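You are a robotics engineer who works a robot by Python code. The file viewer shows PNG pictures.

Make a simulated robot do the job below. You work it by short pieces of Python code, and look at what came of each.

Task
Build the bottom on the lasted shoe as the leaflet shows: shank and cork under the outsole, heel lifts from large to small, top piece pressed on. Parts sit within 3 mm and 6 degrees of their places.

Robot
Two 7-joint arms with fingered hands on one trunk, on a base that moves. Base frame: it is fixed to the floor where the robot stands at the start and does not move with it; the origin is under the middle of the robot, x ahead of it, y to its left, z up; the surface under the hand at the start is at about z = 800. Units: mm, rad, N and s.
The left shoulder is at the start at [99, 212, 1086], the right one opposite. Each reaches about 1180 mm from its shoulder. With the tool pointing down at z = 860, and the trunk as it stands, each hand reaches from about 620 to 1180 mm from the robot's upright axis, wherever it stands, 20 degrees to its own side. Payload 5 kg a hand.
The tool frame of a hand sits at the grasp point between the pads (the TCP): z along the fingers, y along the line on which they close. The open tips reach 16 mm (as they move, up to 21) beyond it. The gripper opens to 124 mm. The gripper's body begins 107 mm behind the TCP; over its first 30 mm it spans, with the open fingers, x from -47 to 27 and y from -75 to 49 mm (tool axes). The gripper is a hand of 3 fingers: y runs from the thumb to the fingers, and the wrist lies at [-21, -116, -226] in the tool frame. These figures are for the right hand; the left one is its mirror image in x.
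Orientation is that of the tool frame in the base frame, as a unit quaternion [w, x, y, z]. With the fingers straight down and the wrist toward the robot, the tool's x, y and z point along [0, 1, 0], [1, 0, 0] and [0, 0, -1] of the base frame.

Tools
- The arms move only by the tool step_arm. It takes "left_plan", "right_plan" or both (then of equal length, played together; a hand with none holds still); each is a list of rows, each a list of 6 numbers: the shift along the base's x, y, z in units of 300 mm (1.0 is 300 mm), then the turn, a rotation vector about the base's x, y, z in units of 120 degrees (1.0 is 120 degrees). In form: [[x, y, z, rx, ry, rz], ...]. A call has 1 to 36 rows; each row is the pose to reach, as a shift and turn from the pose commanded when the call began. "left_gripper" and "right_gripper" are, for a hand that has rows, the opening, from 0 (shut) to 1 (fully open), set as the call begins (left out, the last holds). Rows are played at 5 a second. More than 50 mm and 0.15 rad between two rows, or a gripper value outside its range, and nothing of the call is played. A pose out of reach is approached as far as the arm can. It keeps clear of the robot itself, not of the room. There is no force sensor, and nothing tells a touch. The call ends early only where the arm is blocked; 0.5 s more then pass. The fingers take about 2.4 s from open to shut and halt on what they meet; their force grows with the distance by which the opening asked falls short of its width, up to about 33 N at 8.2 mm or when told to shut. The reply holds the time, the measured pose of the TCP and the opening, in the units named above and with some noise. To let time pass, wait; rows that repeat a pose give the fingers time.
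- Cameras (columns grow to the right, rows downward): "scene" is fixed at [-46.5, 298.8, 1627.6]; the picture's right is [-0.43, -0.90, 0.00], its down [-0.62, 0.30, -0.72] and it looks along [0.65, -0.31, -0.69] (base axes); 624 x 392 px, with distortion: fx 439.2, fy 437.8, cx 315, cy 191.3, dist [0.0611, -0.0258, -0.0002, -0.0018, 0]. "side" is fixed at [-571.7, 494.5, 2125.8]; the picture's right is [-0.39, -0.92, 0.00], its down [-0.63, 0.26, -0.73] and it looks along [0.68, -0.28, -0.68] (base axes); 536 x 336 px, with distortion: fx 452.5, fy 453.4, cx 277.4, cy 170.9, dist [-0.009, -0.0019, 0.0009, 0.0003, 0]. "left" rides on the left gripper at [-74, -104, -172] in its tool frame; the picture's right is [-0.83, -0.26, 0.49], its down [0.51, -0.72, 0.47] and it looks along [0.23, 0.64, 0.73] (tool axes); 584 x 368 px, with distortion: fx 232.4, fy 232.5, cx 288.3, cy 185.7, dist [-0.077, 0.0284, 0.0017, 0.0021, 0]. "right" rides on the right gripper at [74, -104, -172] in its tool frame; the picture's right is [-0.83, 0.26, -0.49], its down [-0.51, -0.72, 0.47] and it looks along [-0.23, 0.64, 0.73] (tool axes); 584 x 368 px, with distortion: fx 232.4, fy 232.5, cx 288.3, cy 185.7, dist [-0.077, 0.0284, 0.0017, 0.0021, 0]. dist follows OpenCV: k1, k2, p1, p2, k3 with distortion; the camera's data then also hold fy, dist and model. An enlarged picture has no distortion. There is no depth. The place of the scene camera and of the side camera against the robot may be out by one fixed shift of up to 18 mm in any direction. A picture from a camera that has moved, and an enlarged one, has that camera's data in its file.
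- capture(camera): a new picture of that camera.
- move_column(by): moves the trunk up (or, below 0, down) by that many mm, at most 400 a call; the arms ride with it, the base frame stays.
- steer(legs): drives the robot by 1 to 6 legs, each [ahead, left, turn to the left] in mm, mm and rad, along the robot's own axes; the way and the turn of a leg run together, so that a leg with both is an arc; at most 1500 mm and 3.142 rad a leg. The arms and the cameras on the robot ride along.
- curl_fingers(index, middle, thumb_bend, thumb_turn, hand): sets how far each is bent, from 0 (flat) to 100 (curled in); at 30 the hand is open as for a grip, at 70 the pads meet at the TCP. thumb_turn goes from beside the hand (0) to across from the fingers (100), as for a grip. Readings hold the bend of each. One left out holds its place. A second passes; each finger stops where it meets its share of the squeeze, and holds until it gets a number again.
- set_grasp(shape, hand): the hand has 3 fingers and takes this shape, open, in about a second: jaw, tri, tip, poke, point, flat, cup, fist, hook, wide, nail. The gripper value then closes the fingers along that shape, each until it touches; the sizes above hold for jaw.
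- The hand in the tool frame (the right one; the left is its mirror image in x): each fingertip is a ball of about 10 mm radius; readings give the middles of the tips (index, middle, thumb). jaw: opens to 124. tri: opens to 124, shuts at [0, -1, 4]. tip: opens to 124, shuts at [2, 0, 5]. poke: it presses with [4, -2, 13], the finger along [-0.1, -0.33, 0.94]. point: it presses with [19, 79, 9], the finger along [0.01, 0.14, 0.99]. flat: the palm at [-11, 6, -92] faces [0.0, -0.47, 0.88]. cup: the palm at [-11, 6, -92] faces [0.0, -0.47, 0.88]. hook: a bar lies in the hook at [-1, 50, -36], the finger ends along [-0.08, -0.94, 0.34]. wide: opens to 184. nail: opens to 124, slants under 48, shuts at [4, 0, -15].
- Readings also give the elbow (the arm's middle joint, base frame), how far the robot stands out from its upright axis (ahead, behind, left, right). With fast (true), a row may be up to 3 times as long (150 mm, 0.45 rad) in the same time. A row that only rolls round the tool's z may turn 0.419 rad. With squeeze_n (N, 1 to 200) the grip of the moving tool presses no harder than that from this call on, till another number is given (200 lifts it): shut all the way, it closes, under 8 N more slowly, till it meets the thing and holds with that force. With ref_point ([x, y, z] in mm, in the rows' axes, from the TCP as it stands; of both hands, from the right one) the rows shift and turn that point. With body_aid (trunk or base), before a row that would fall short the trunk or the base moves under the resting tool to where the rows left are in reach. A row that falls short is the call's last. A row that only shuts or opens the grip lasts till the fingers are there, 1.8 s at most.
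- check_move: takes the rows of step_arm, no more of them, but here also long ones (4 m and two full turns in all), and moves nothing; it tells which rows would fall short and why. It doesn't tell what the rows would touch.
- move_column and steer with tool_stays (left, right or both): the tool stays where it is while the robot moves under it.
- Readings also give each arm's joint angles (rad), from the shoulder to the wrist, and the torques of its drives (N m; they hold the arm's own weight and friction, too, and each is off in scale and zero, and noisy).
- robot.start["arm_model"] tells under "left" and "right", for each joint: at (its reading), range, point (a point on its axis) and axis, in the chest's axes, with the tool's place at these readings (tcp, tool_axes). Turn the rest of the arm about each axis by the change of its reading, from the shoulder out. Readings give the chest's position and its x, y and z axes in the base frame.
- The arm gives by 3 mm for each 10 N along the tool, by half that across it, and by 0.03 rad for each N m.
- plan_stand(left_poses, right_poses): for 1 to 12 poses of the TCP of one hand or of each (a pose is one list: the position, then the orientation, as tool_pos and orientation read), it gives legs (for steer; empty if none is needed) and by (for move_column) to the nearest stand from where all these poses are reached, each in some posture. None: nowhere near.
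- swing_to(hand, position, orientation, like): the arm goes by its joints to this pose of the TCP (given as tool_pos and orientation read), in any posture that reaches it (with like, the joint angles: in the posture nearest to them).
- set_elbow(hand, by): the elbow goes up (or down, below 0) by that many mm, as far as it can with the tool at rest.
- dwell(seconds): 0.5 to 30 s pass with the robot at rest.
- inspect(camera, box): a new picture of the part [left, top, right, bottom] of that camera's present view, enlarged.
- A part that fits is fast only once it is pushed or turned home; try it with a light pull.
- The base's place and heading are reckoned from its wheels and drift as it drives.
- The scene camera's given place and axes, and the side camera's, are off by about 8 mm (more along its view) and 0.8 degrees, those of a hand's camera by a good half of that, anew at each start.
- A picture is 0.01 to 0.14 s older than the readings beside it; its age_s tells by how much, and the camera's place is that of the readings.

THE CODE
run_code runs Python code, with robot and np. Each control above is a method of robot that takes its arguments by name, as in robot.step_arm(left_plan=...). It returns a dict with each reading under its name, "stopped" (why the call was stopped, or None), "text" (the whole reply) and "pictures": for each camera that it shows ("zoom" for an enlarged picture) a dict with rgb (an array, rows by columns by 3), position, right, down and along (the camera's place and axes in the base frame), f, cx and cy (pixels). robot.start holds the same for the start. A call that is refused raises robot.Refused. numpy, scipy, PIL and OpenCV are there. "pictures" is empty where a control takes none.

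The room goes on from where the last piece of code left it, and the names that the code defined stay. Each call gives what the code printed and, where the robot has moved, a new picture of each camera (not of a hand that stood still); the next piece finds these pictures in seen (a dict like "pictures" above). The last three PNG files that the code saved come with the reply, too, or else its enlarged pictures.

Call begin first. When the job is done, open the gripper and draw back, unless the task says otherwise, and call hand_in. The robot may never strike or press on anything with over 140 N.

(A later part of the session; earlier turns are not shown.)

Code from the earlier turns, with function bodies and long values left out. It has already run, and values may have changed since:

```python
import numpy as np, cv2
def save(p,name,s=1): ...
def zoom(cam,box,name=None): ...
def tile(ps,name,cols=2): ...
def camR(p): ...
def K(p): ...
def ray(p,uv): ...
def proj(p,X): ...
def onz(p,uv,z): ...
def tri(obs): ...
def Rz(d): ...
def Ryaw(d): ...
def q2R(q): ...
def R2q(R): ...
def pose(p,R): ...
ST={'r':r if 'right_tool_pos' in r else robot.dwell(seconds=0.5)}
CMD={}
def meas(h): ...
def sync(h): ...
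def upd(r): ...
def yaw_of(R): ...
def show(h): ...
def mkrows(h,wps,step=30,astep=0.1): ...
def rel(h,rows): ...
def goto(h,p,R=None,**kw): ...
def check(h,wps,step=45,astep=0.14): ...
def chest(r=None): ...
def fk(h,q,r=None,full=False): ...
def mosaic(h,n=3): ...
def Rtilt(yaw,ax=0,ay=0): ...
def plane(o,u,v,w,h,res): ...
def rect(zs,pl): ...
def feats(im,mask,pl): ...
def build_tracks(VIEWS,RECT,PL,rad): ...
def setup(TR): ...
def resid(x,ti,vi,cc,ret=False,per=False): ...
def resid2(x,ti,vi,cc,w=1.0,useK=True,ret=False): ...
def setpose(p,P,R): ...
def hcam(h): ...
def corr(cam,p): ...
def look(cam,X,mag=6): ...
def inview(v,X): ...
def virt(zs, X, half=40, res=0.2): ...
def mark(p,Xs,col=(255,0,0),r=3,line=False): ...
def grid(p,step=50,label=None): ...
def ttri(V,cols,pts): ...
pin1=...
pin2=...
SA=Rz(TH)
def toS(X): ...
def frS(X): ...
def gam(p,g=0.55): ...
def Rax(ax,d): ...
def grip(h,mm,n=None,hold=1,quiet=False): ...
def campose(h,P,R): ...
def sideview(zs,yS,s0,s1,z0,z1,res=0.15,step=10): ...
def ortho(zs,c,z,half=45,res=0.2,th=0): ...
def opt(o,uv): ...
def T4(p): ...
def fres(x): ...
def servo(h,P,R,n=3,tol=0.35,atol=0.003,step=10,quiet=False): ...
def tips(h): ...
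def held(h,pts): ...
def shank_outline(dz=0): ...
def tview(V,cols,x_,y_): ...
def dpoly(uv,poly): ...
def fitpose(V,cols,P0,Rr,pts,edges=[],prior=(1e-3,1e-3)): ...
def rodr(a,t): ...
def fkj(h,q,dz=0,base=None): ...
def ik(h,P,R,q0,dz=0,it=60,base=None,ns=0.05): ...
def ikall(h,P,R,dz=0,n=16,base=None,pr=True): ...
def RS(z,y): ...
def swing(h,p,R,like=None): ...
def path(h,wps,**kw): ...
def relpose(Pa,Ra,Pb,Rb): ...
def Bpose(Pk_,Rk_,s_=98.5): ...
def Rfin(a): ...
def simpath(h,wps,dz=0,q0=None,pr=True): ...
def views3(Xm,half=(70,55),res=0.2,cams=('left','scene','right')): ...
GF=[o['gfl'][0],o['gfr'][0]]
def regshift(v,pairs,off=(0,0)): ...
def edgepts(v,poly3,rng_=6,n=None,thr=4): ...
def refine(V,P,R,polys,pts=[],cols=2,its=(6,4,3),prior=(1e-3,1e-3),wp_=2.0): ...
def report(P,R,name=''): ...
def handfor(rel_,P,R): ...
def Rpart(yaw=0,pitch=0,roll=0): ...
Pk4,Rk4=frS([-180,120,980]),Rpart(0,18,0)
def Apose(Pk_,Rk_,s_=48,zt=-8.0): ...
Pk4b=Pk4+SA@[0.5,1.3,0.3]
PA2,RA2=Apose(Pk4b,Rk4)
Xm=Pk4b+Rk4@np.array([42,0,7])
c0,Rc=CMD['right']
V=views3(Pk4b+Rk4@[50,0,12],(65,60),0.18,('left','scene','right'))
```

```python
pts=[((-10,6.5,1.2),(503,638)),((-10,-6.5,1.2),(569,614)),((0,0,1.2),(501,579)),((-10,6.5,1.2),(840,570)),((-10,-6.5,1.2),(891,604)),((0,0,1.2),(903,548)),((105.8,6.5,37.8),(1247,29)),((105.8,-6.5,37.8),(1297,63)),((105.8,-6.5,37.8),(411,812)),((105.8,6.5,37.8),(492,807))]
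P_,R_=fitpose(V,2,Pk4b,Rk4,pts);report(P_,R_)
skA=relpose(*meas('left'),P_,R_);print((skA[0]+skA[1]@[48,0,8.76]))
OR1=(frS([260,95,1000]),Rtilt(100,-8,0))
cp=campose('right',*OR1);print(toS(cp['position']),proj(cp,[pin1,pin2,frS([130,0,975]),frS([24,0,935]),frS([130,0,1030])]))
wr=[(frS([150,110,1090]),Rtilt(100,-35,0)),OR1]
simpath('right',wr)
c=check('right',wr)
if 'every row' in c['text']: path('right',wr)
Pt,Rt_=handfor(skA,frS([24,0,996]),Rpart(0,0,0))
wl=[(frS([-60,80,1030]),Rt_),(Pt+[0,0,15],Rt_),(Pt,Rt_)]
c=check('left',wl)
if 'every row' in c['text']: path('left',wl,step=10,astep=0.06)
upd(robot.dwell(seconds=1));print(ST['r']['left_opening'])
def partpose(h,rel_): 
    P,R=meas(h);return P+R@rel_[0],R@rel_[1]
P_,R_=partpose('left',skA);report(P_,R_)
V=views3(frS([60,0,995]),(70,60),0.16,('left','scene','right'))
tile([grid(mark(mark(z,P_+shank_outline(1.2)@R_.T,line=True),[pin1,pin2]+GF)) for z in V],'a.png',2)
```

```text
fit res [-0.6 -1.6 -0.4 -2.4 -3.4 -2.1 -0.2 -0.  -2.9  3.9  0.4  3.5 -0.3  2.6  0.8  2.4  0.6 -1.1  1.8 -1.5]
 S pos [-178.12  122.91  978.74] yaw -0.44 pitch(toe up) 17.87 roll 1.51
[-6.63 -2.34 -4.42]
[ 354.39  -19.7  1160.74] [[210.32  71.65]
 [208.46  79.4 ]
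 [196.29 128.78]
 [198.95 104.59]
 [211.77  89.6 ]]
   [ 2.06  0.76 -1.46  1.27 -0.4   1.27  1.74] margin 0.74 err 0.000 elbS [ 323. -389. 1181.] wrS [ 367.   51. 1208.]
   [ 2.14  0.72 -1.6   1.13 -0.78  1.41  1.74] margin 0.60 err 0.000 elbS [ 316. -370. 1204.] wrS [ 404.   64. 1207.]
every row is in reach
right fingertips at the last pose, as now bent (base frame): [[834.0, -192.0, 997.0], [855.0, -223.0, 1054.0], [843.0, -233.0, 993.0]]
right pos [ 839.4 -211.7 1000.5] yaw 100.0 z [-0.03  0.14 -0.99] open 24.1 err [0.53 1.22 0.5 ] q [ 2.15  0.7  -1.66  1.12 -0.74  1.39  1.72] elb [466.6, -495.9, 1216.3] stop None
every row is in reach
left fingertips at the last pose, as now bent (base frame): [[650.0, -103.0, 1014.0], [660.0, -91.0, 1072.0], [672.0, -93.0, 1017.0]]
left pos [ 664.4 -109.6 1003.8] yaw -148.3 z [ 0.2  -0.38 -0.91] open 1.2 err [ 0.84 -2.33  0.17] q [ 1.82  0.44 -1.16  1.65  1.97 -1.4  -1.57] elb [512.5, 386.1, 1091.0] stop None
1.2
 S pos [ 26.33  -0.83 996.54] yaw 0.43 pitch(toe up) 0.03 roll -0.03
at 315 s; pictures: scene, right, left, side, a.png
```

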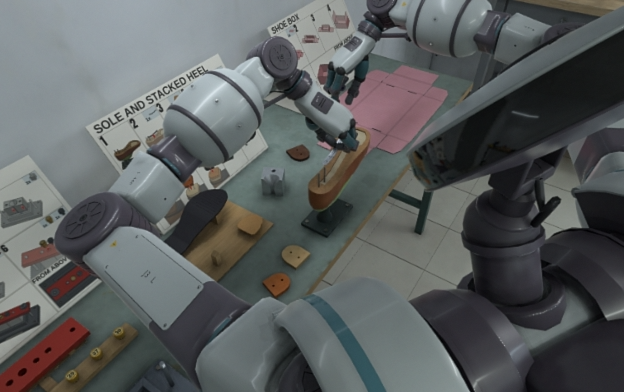

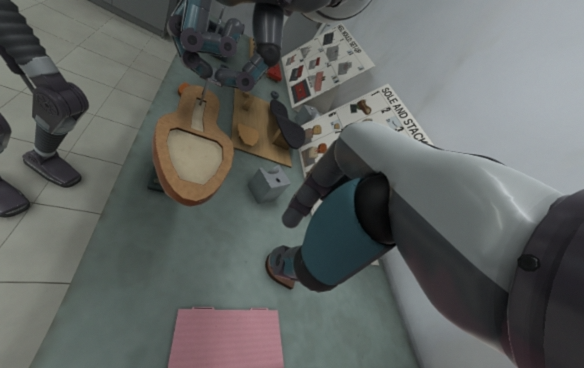

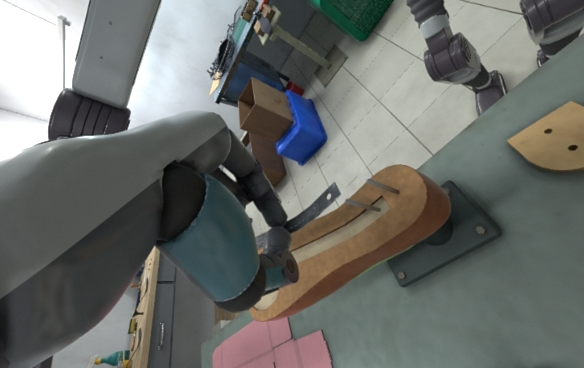

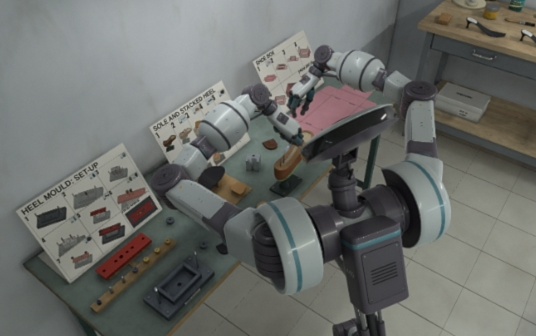

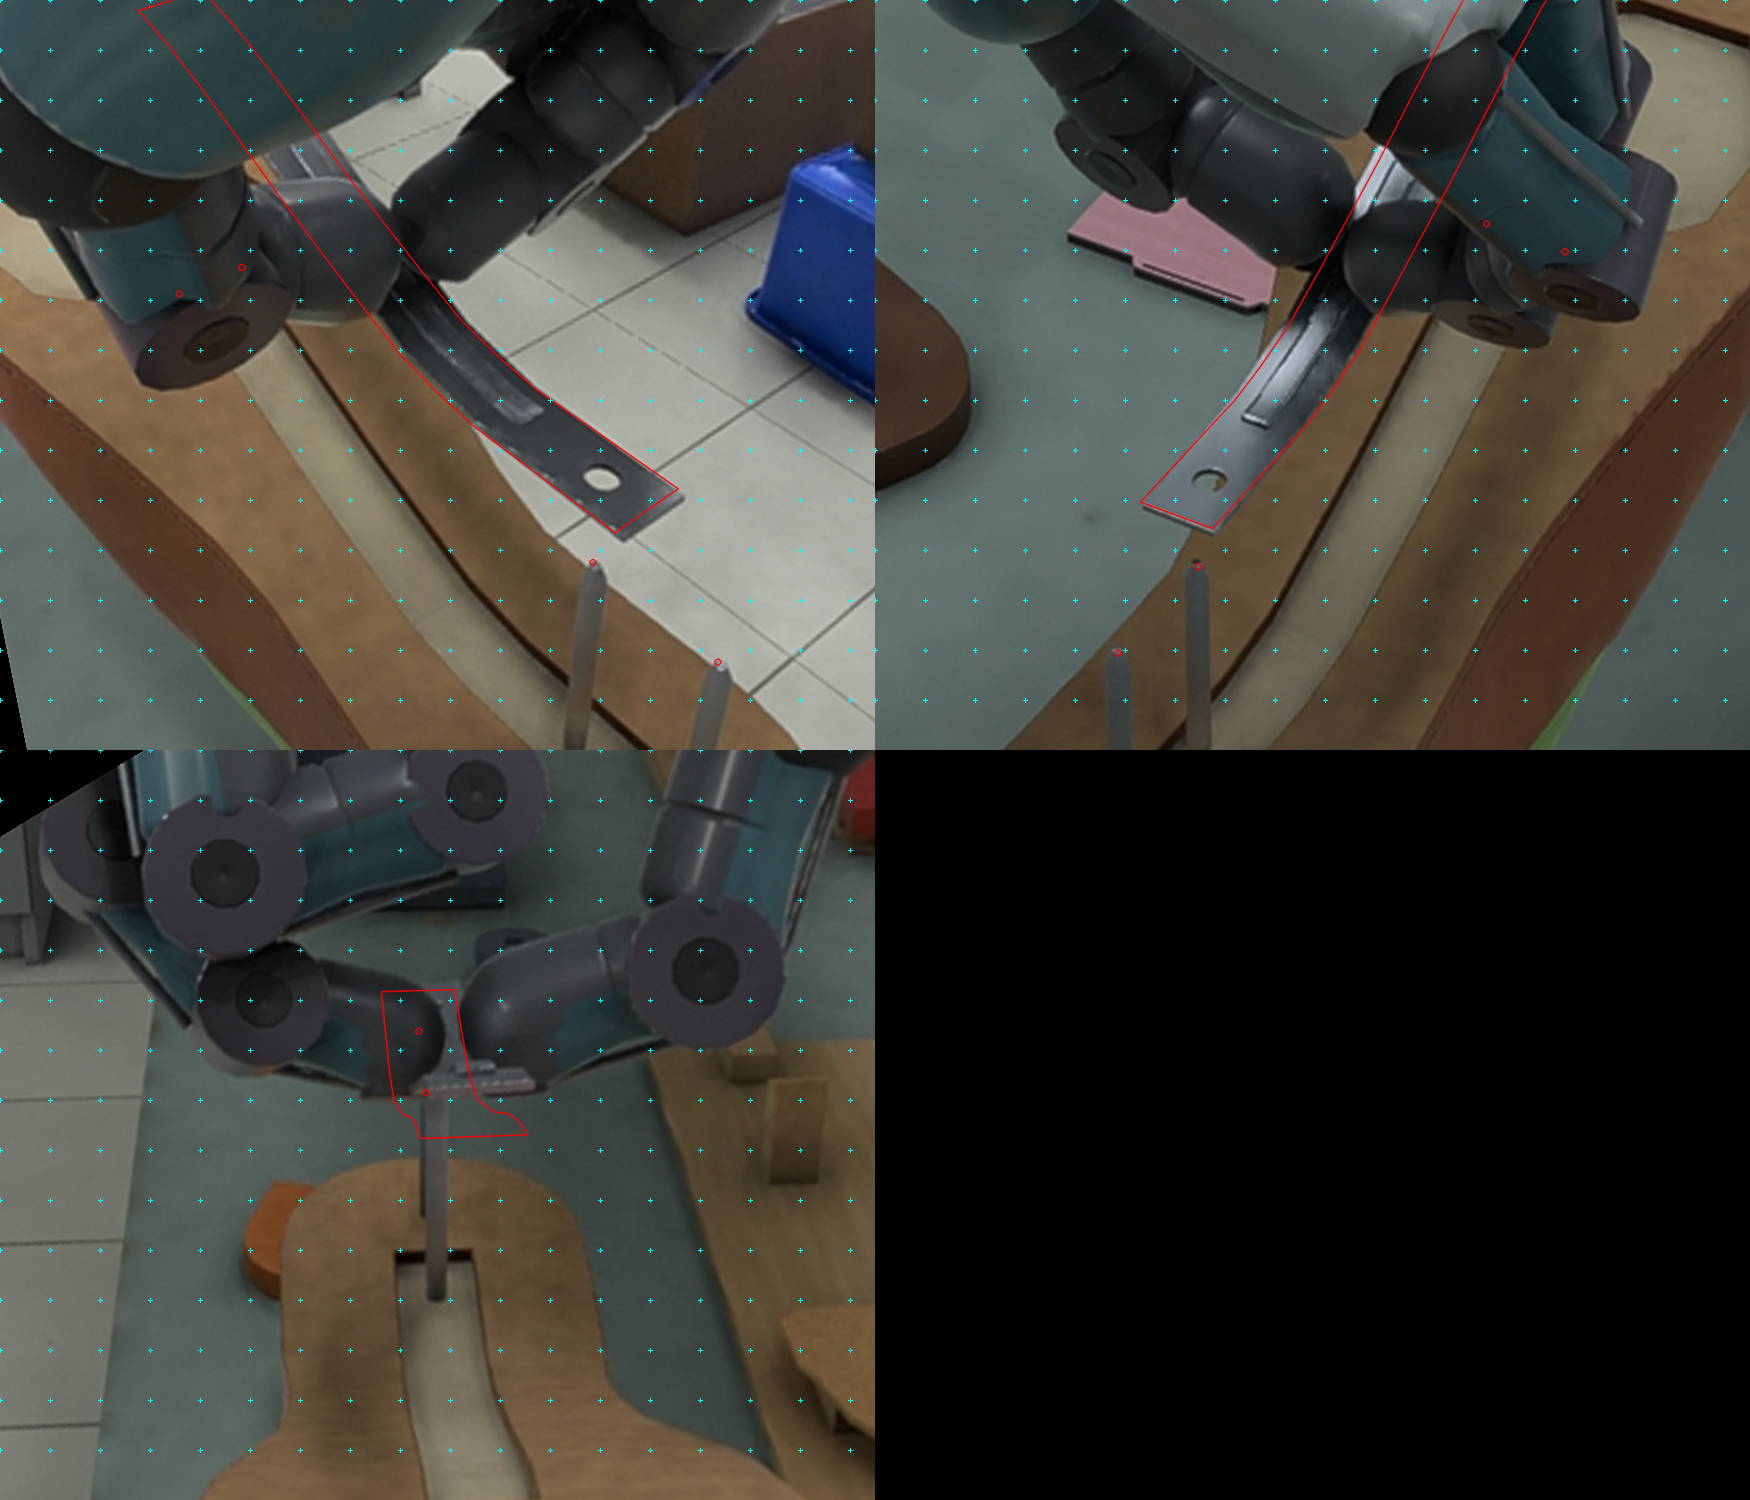

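```python
GR=[frS([13,7.6,938.8]),frS([13,-7.6,938.8])];base2=frS([24,0,935.5]);base1=frS([0,0,938.8])
V[0]=regshift(V[0],[(pin2,(596,566)),(pin1,(721,666))])
V[2]=regshift(V[2],[(GR[1],(393,1250)),(GR[0],(472,1248)),(base2,(436,1296))],off=np.array([0,750]))
pts=[((-10,6.5,1.2),(623,537)),((-10,-6.5,1.2),(684,495)),((0,0,1.2),(602,478)),((-10,6.5,1.2),(1141,505)),((-10,-6.5,1.2),(1214,531)),((0,0,1.2),(1209,480)),((105.8,-6.5,37.8),(419,1084)),((105.8,6.5,37.8),(535,1079))]
P_,R_=fitpose(V,2,P_,R_,pts);report(P_,R_);print('toe',toS(P_+R_@[105.8,0,36.6]))
def correct(h,Pnow,Rnow,Pwant,Rwant,**kw):
    D=Rwant@Rnow.T;c0,Rc=CMD[h]
    return goto(h,Pwant+D@(c0-Pnow),D@Rc,**kw)
skA=relpose(*meas('left'),P_,R_)
correct('left',P_,R_,frS([24,0,985]),Rpart(0,0,0),step=4,astep=0.02,hold=1)
upd(robot.dwell(seconds=1));print(ST['r']['left_opening'])
P_,R_=partpose('left',skA);report(P_,R_)
V=views3(frS([24,0,980]),(30,30),0.08,('left','scene'))+views3(frS([100,0,990]),(30,30),0.08,('right',))
V[2]=virt([look('right',frS([100,0,985]),4.5)],frS([100,0,985]),(45,45),0.12)
tile([grid(mark(mark(z,P_+shank_outline(1.2)@R_.T,line=True),[pin1,pin2]+GF+GR)) for z in V],'a.png',2)
```

```text
reg shift px [3.58 4.17]
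reg shift px [ 9.88 -9.2 ]
fit res [-0.9  0.8  0.8 -0.3 -0.5 -2.5 -0.2 -0.2 -0.9  1.4  0.3  0.5  4.5  0.3 -4.4 -0.2]
 S pos [ 25.98  -1.16 996.7 ] yaw 0.67 pitch(toe up) 2.71 roll 1.06
toe [ 129.93   -0.61 1038.26]
left pos [ 663.6 -107.3  990.5] yaw -148.9 z [ 0.16 -0.35 -0.92] open 1.2 err [ 0.41 -1.83  1.1 ] q [ 1.81  0.43 -1.17  1.62  1.98 -1.43 -1.57] elb [512.3, 380.6, 1084.6] stop None
1.2
 S pos [ 23.54  -0.19 985.96] yaw 0.05 pitch(toe up) -0.13 roll -0.18
at 318 s; pictures: scene, left, side, a.png
```

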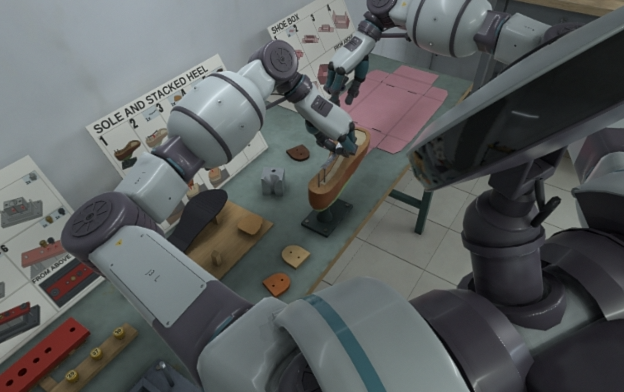

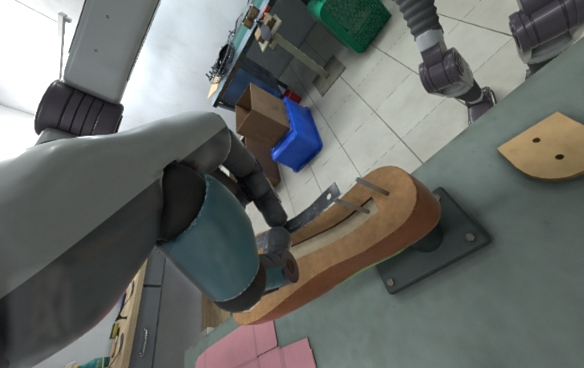

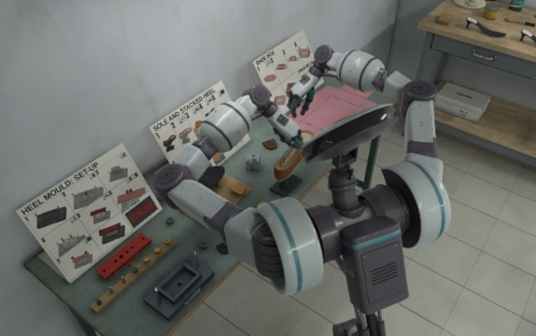

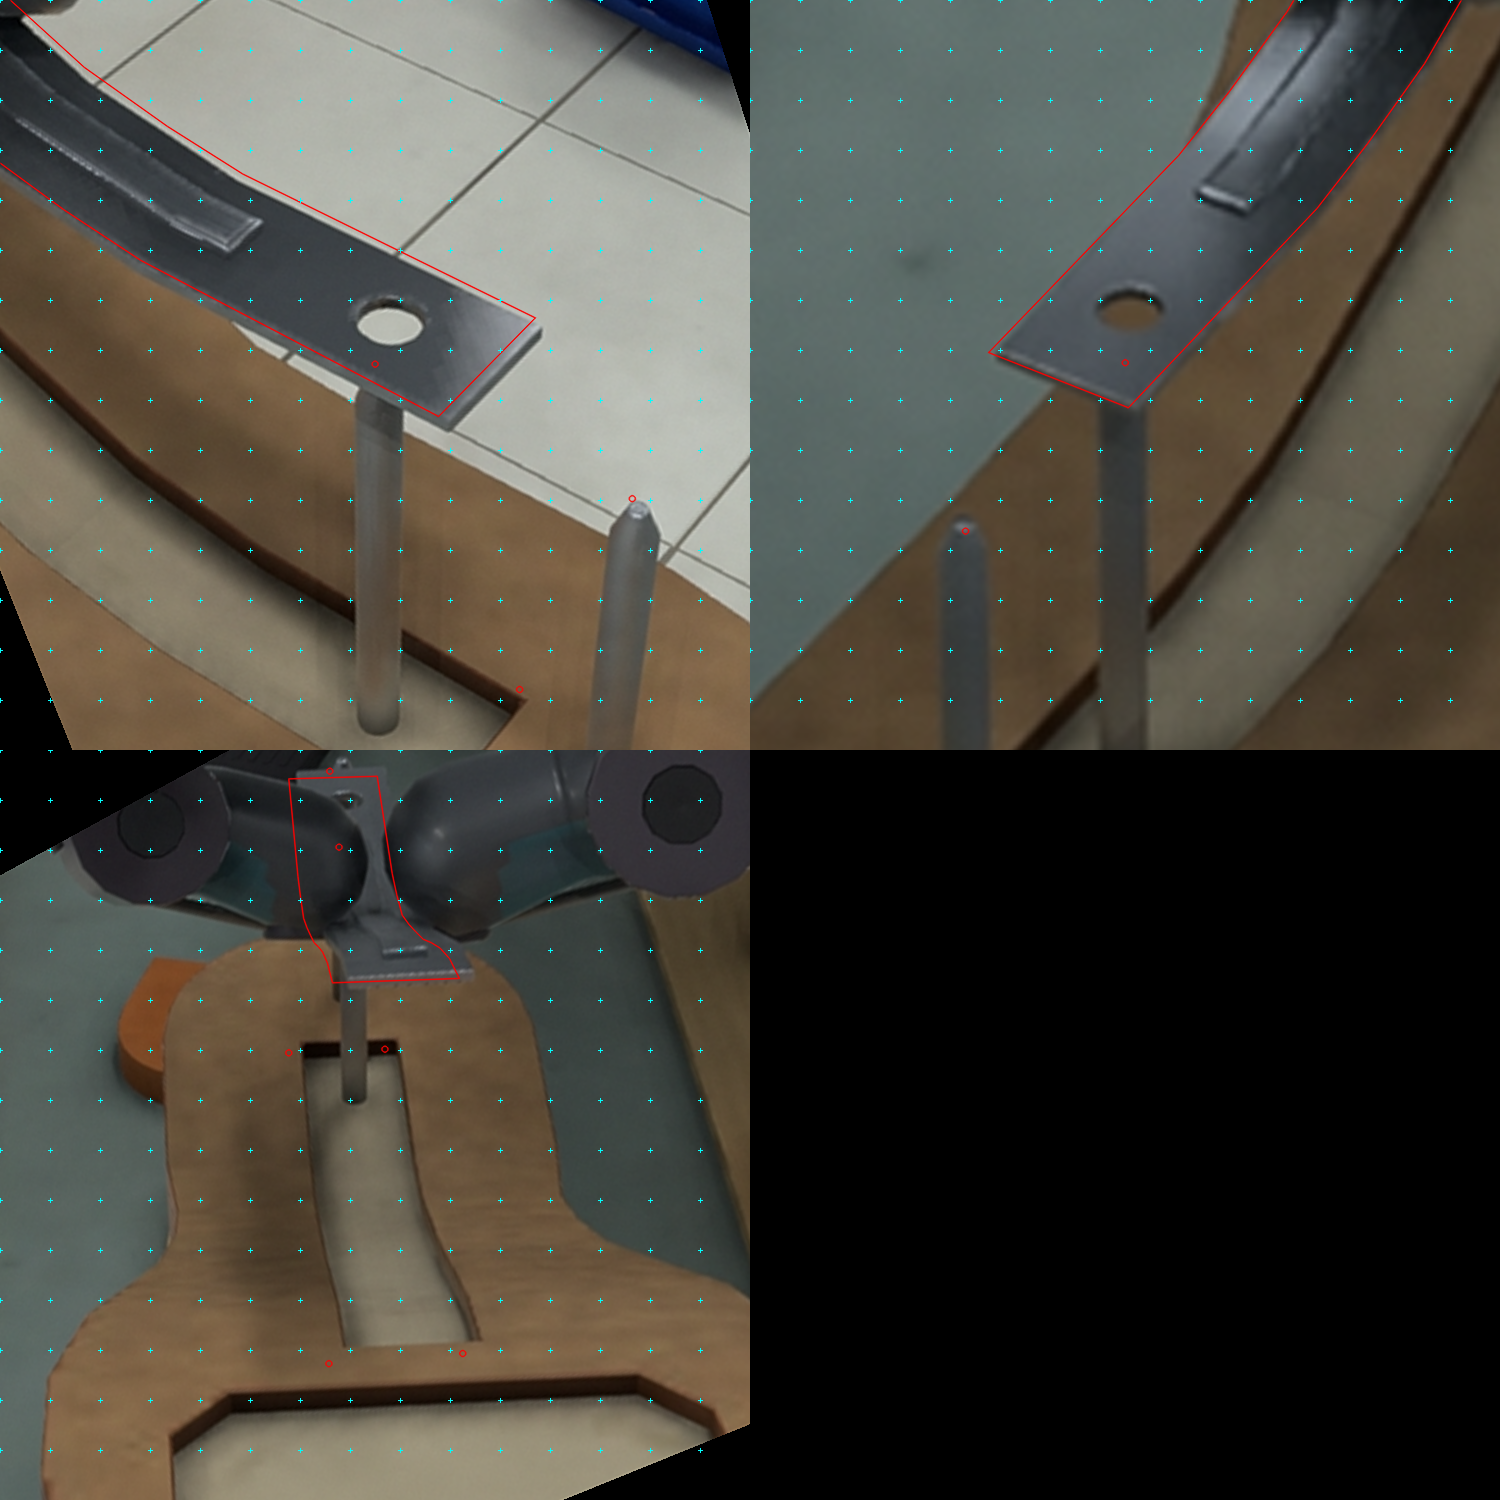

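```python
def nudge(h,dS,**kw):
    kw.setdefault('step',2.5);kw.setdefault('hold',1)
    return goto(h,CMD[h][0]+SA@np.array(dS,float),**kw)
path('left',[(CMD['left'][0]+SA@[0.25,0.7,-1.5],None),(CMD['left'][0]+SA@[0.25,0.7,-13],None)],step=1.5,hold=1)
upd(robot.dwell(seconds=0.5));print(ST['r']['left_opening'])
def shankviews():
    global P_,R_,V
    P_,R_=partpose('left',skA);report(P_,R_)
    V=views3(frS([24,0,toS(P_)[2]]),(30,30),0.1,('left','scene'))
    X_=frS([100,0,toS(P_)[2]+5]);V.append(virt([look('right',X_,4.5)],X_,(39,39),0.13))
    tile([grid(mark(mark(z,P_+shank_outline(1.2)@R_.T,line=True),[pin1,pin2]+GF+GR)) for z in V],'a.png',3)
shankviews()
```

```text
left pos [ 664.5 -106.8  978.3] yaw -148.9 z [ 0.16 -0.35 -0.92] open 1.2 err [ 0.58 -1.47  1.9 ] q [ 1.8   0.43 -1.19  1.61  1.98 -1.42 -1.58] elb [513.2, 381.5, 1084.1] stop None
1.2
 S pos [ 23.43   0.81 973.56] yaw 0.05 pitch(toe up) -0.13 roll -0.18
at 321 s; pictures: scene, left, side, a.png
```

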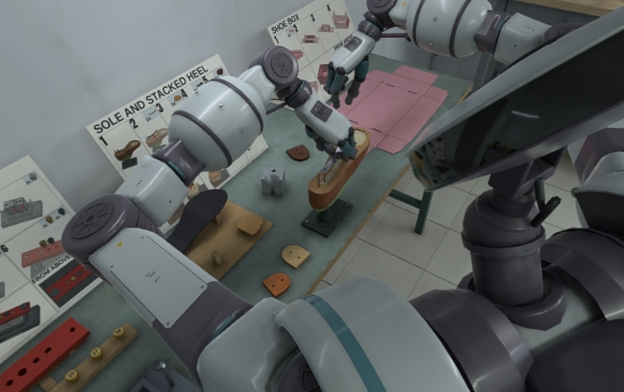

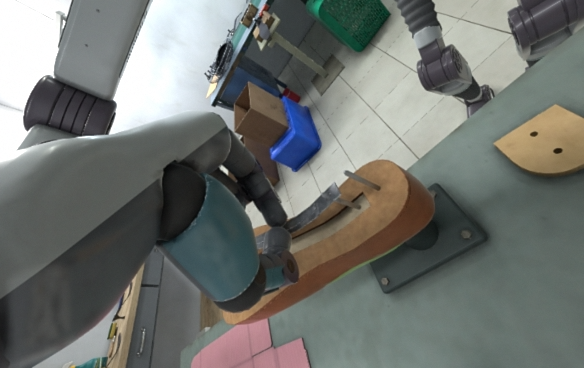

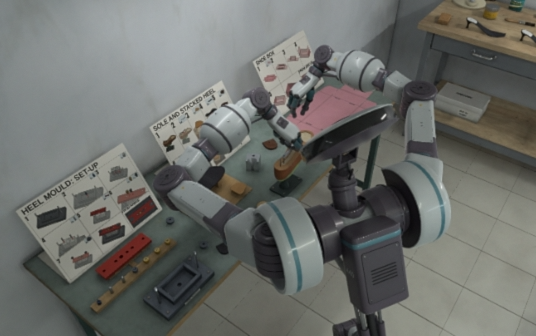

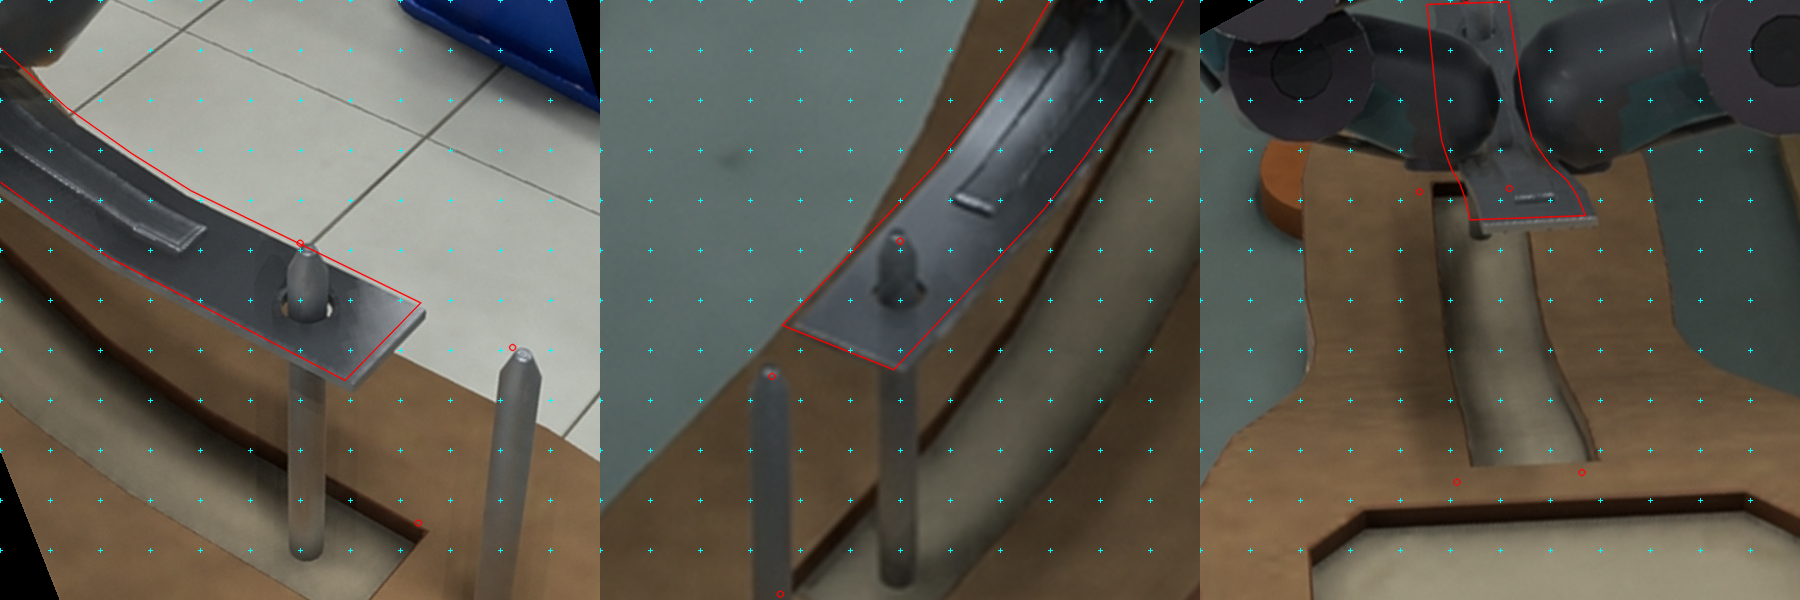

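```python
nudge('left',[0,0,-26.5],step=2.5);upd(robot.dwell(seconds=0.5));print(ST['r']['left_opening']);shankviews()
```

```text
left pos [ 664.4 -105.9  951.8] yaw -148.9 z [ 0.16 -0.35 -0.92] open 1.2 err [ 0.48 -0.57  1.9 ] q [ 1.77  0.43 -1.2   1.61  1.96 -1.4  -1.61] elb [507.2, 382.2, 1069.3] stop None
1.2
 S pos [ 22.64   1.04 947.26] yaw 0.05 pitch(toe up) -0.13 roll -0.18
at 324 s; pictures: scene, left, side, a.png
```

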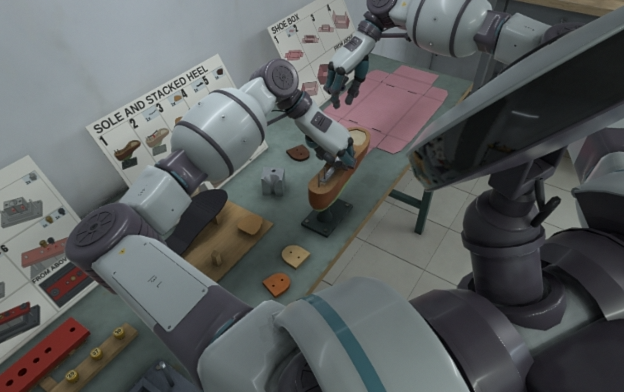

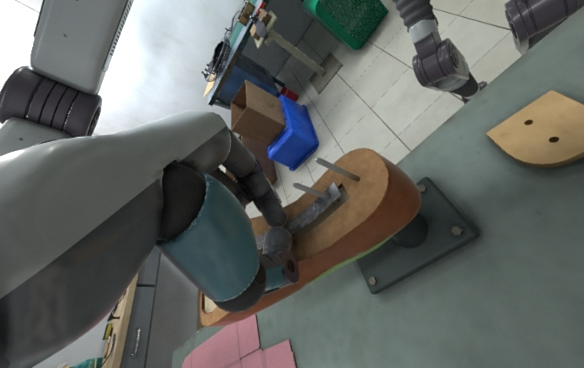

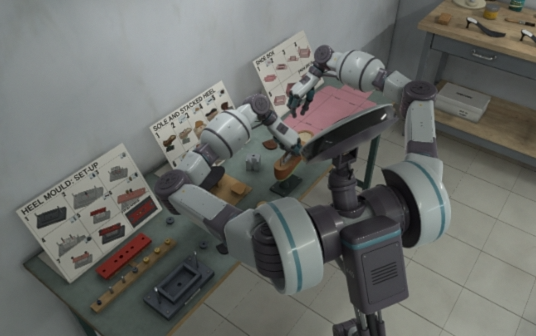

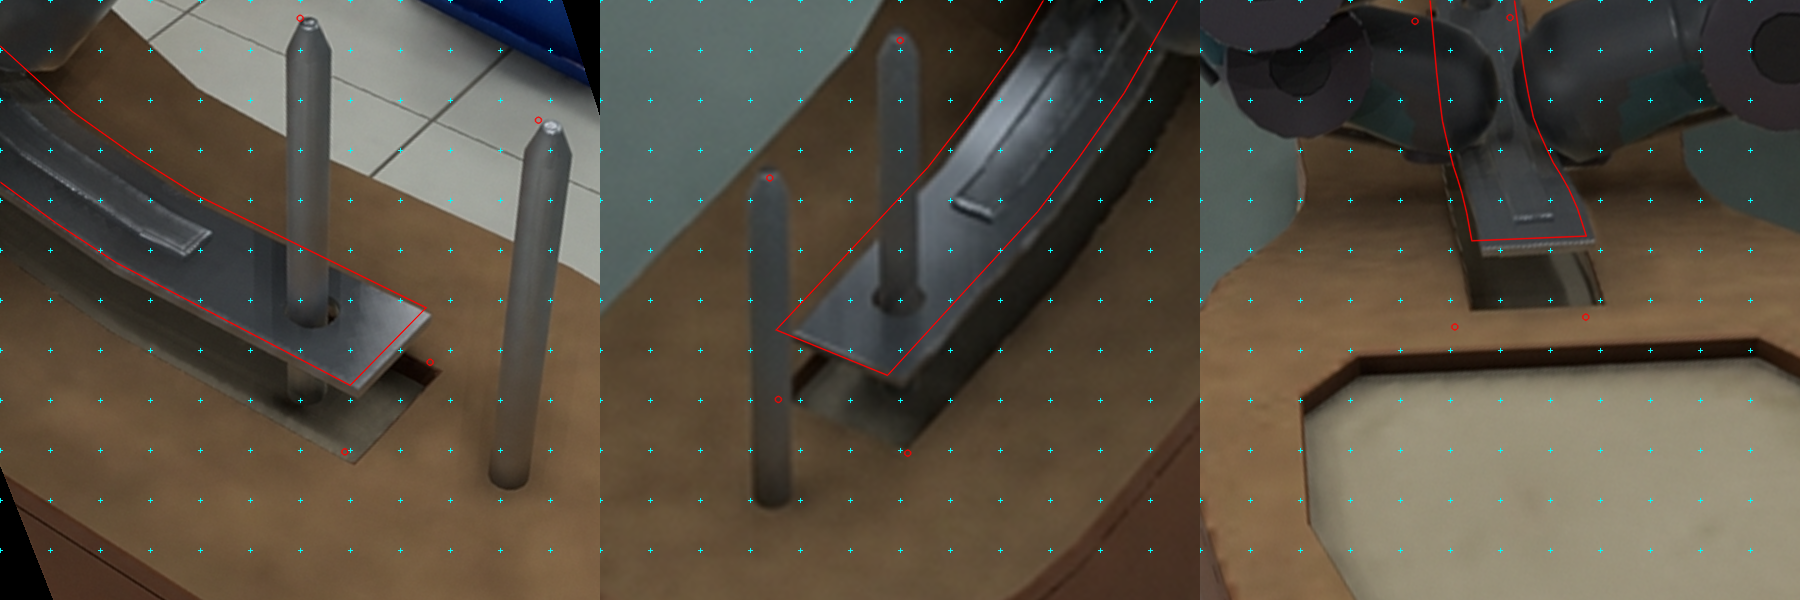

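```python
P_,R_=partpose('left',skA)
correct('left',P_,R_,P_+SA@[0.2,0,-2.6],Rpart(0.05,-3,0),step=1.5,astep=0.015,hold=1)
upd(robot.dwell(seconds=0.5));shankviews();Vb=V
grip('left',18,n=200);upd(robot.dwell(seconds=1))
c0,Rc=CMD['left']
goto('left',c0+[0,0,12],step=4)
P_,R_=frS([24,0,935.5]),Rpart()
V=views3(frS([34,0,940]),(30,30),0.1,('left','scene'))
X_=frS([100,0,955]);V.append(virt([look('right',X_,4.5)],X_,(39,39),0.13))
tile([grid(z) for z in Vb+V],'a.png',3)
```

```text
left pos [ 665.  -107.1  943.9] yaw -148.9 z [ 0.14 -0.31 -0.94] open 1.2 err [ 0.95 -1.53 -0.6 ] q [ 1.78  0.41 -1.21  1.59  1.95 -1.43 -1.58] elb [511.3, 374.4, 1071.6] stop None
 S pos [ 23.69   1.15 941.91] yaw 0.06 pitch(toe up) -2.81 roll 0.01
opening 18.6 tips [[-4.9, 19.9, -15.6], [12.7, -4.7, -57.8], [-2.8, -20.0, -16.1]] bend [73.0, 93.0, 50.0, 100.0] None
left pos [ 664.3 -107.8  957.8] yaw -148.8 z [ 0.14 -0.31 -0.94] open 19.0 err [ 0.25 -2.23  1.3 ] q [ 1.8   0.41 -1.22  1.59  1.97 -1.44 -1.57] elb [513.4, 373.6, 1082.0] stop None
at 329 s; pictures: scene, left, side, a.png
```

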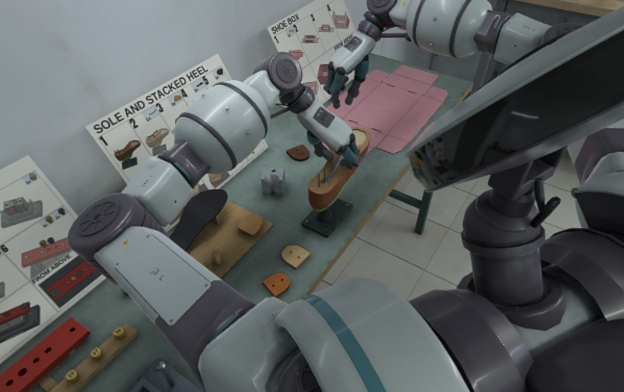

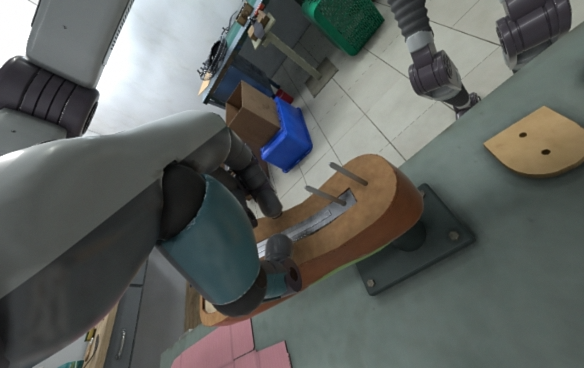

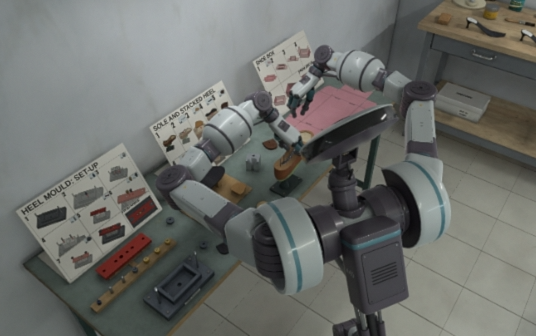

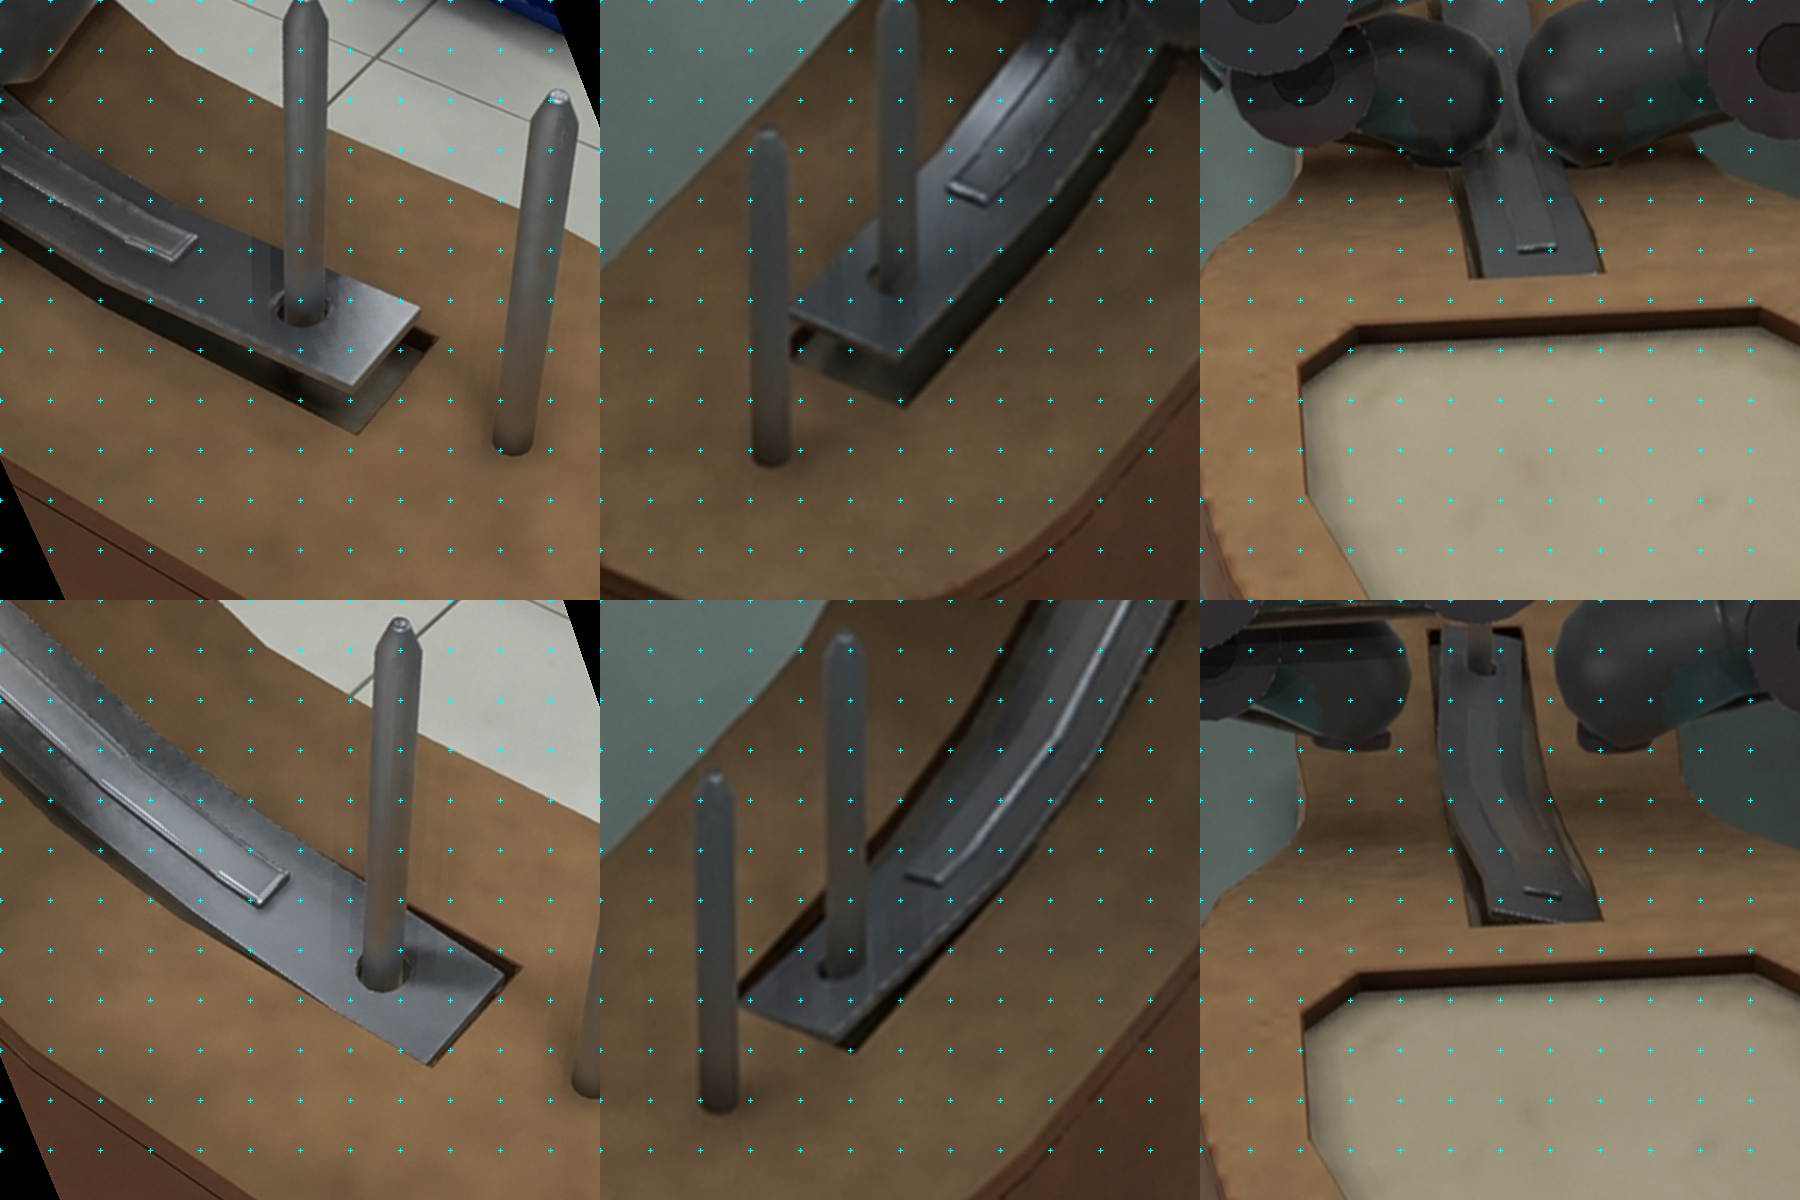

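```python
c0,Rc=CMD['left']
path('left',[(c0+SA@[8,0,60],Rc),(frS([60,40,1040]),Rc)],step=12)
upd(robot.dwell(seconds=1))
V=views3(frS([70,0,955]),(68,50),0.15,('left','scene','right'))
tile([grid(mark(z,[pin1,pin2]+GF+GR)) for z in V],'a.png',2)
```

```text
left pos [ 690.   -69.5 1041. ] yaw -148.8 z [ 0.14 -0.31 -0.94] open 19.0 err [ 0.16 -0.86  1.  ] q [ 1.89  0.44 -1.15  1.53  2.05 -1.55 -1.57] elb [518.2, 384.6, 1122.3] stop None
at 332 s; pictures: scene, left, side, a.png
```

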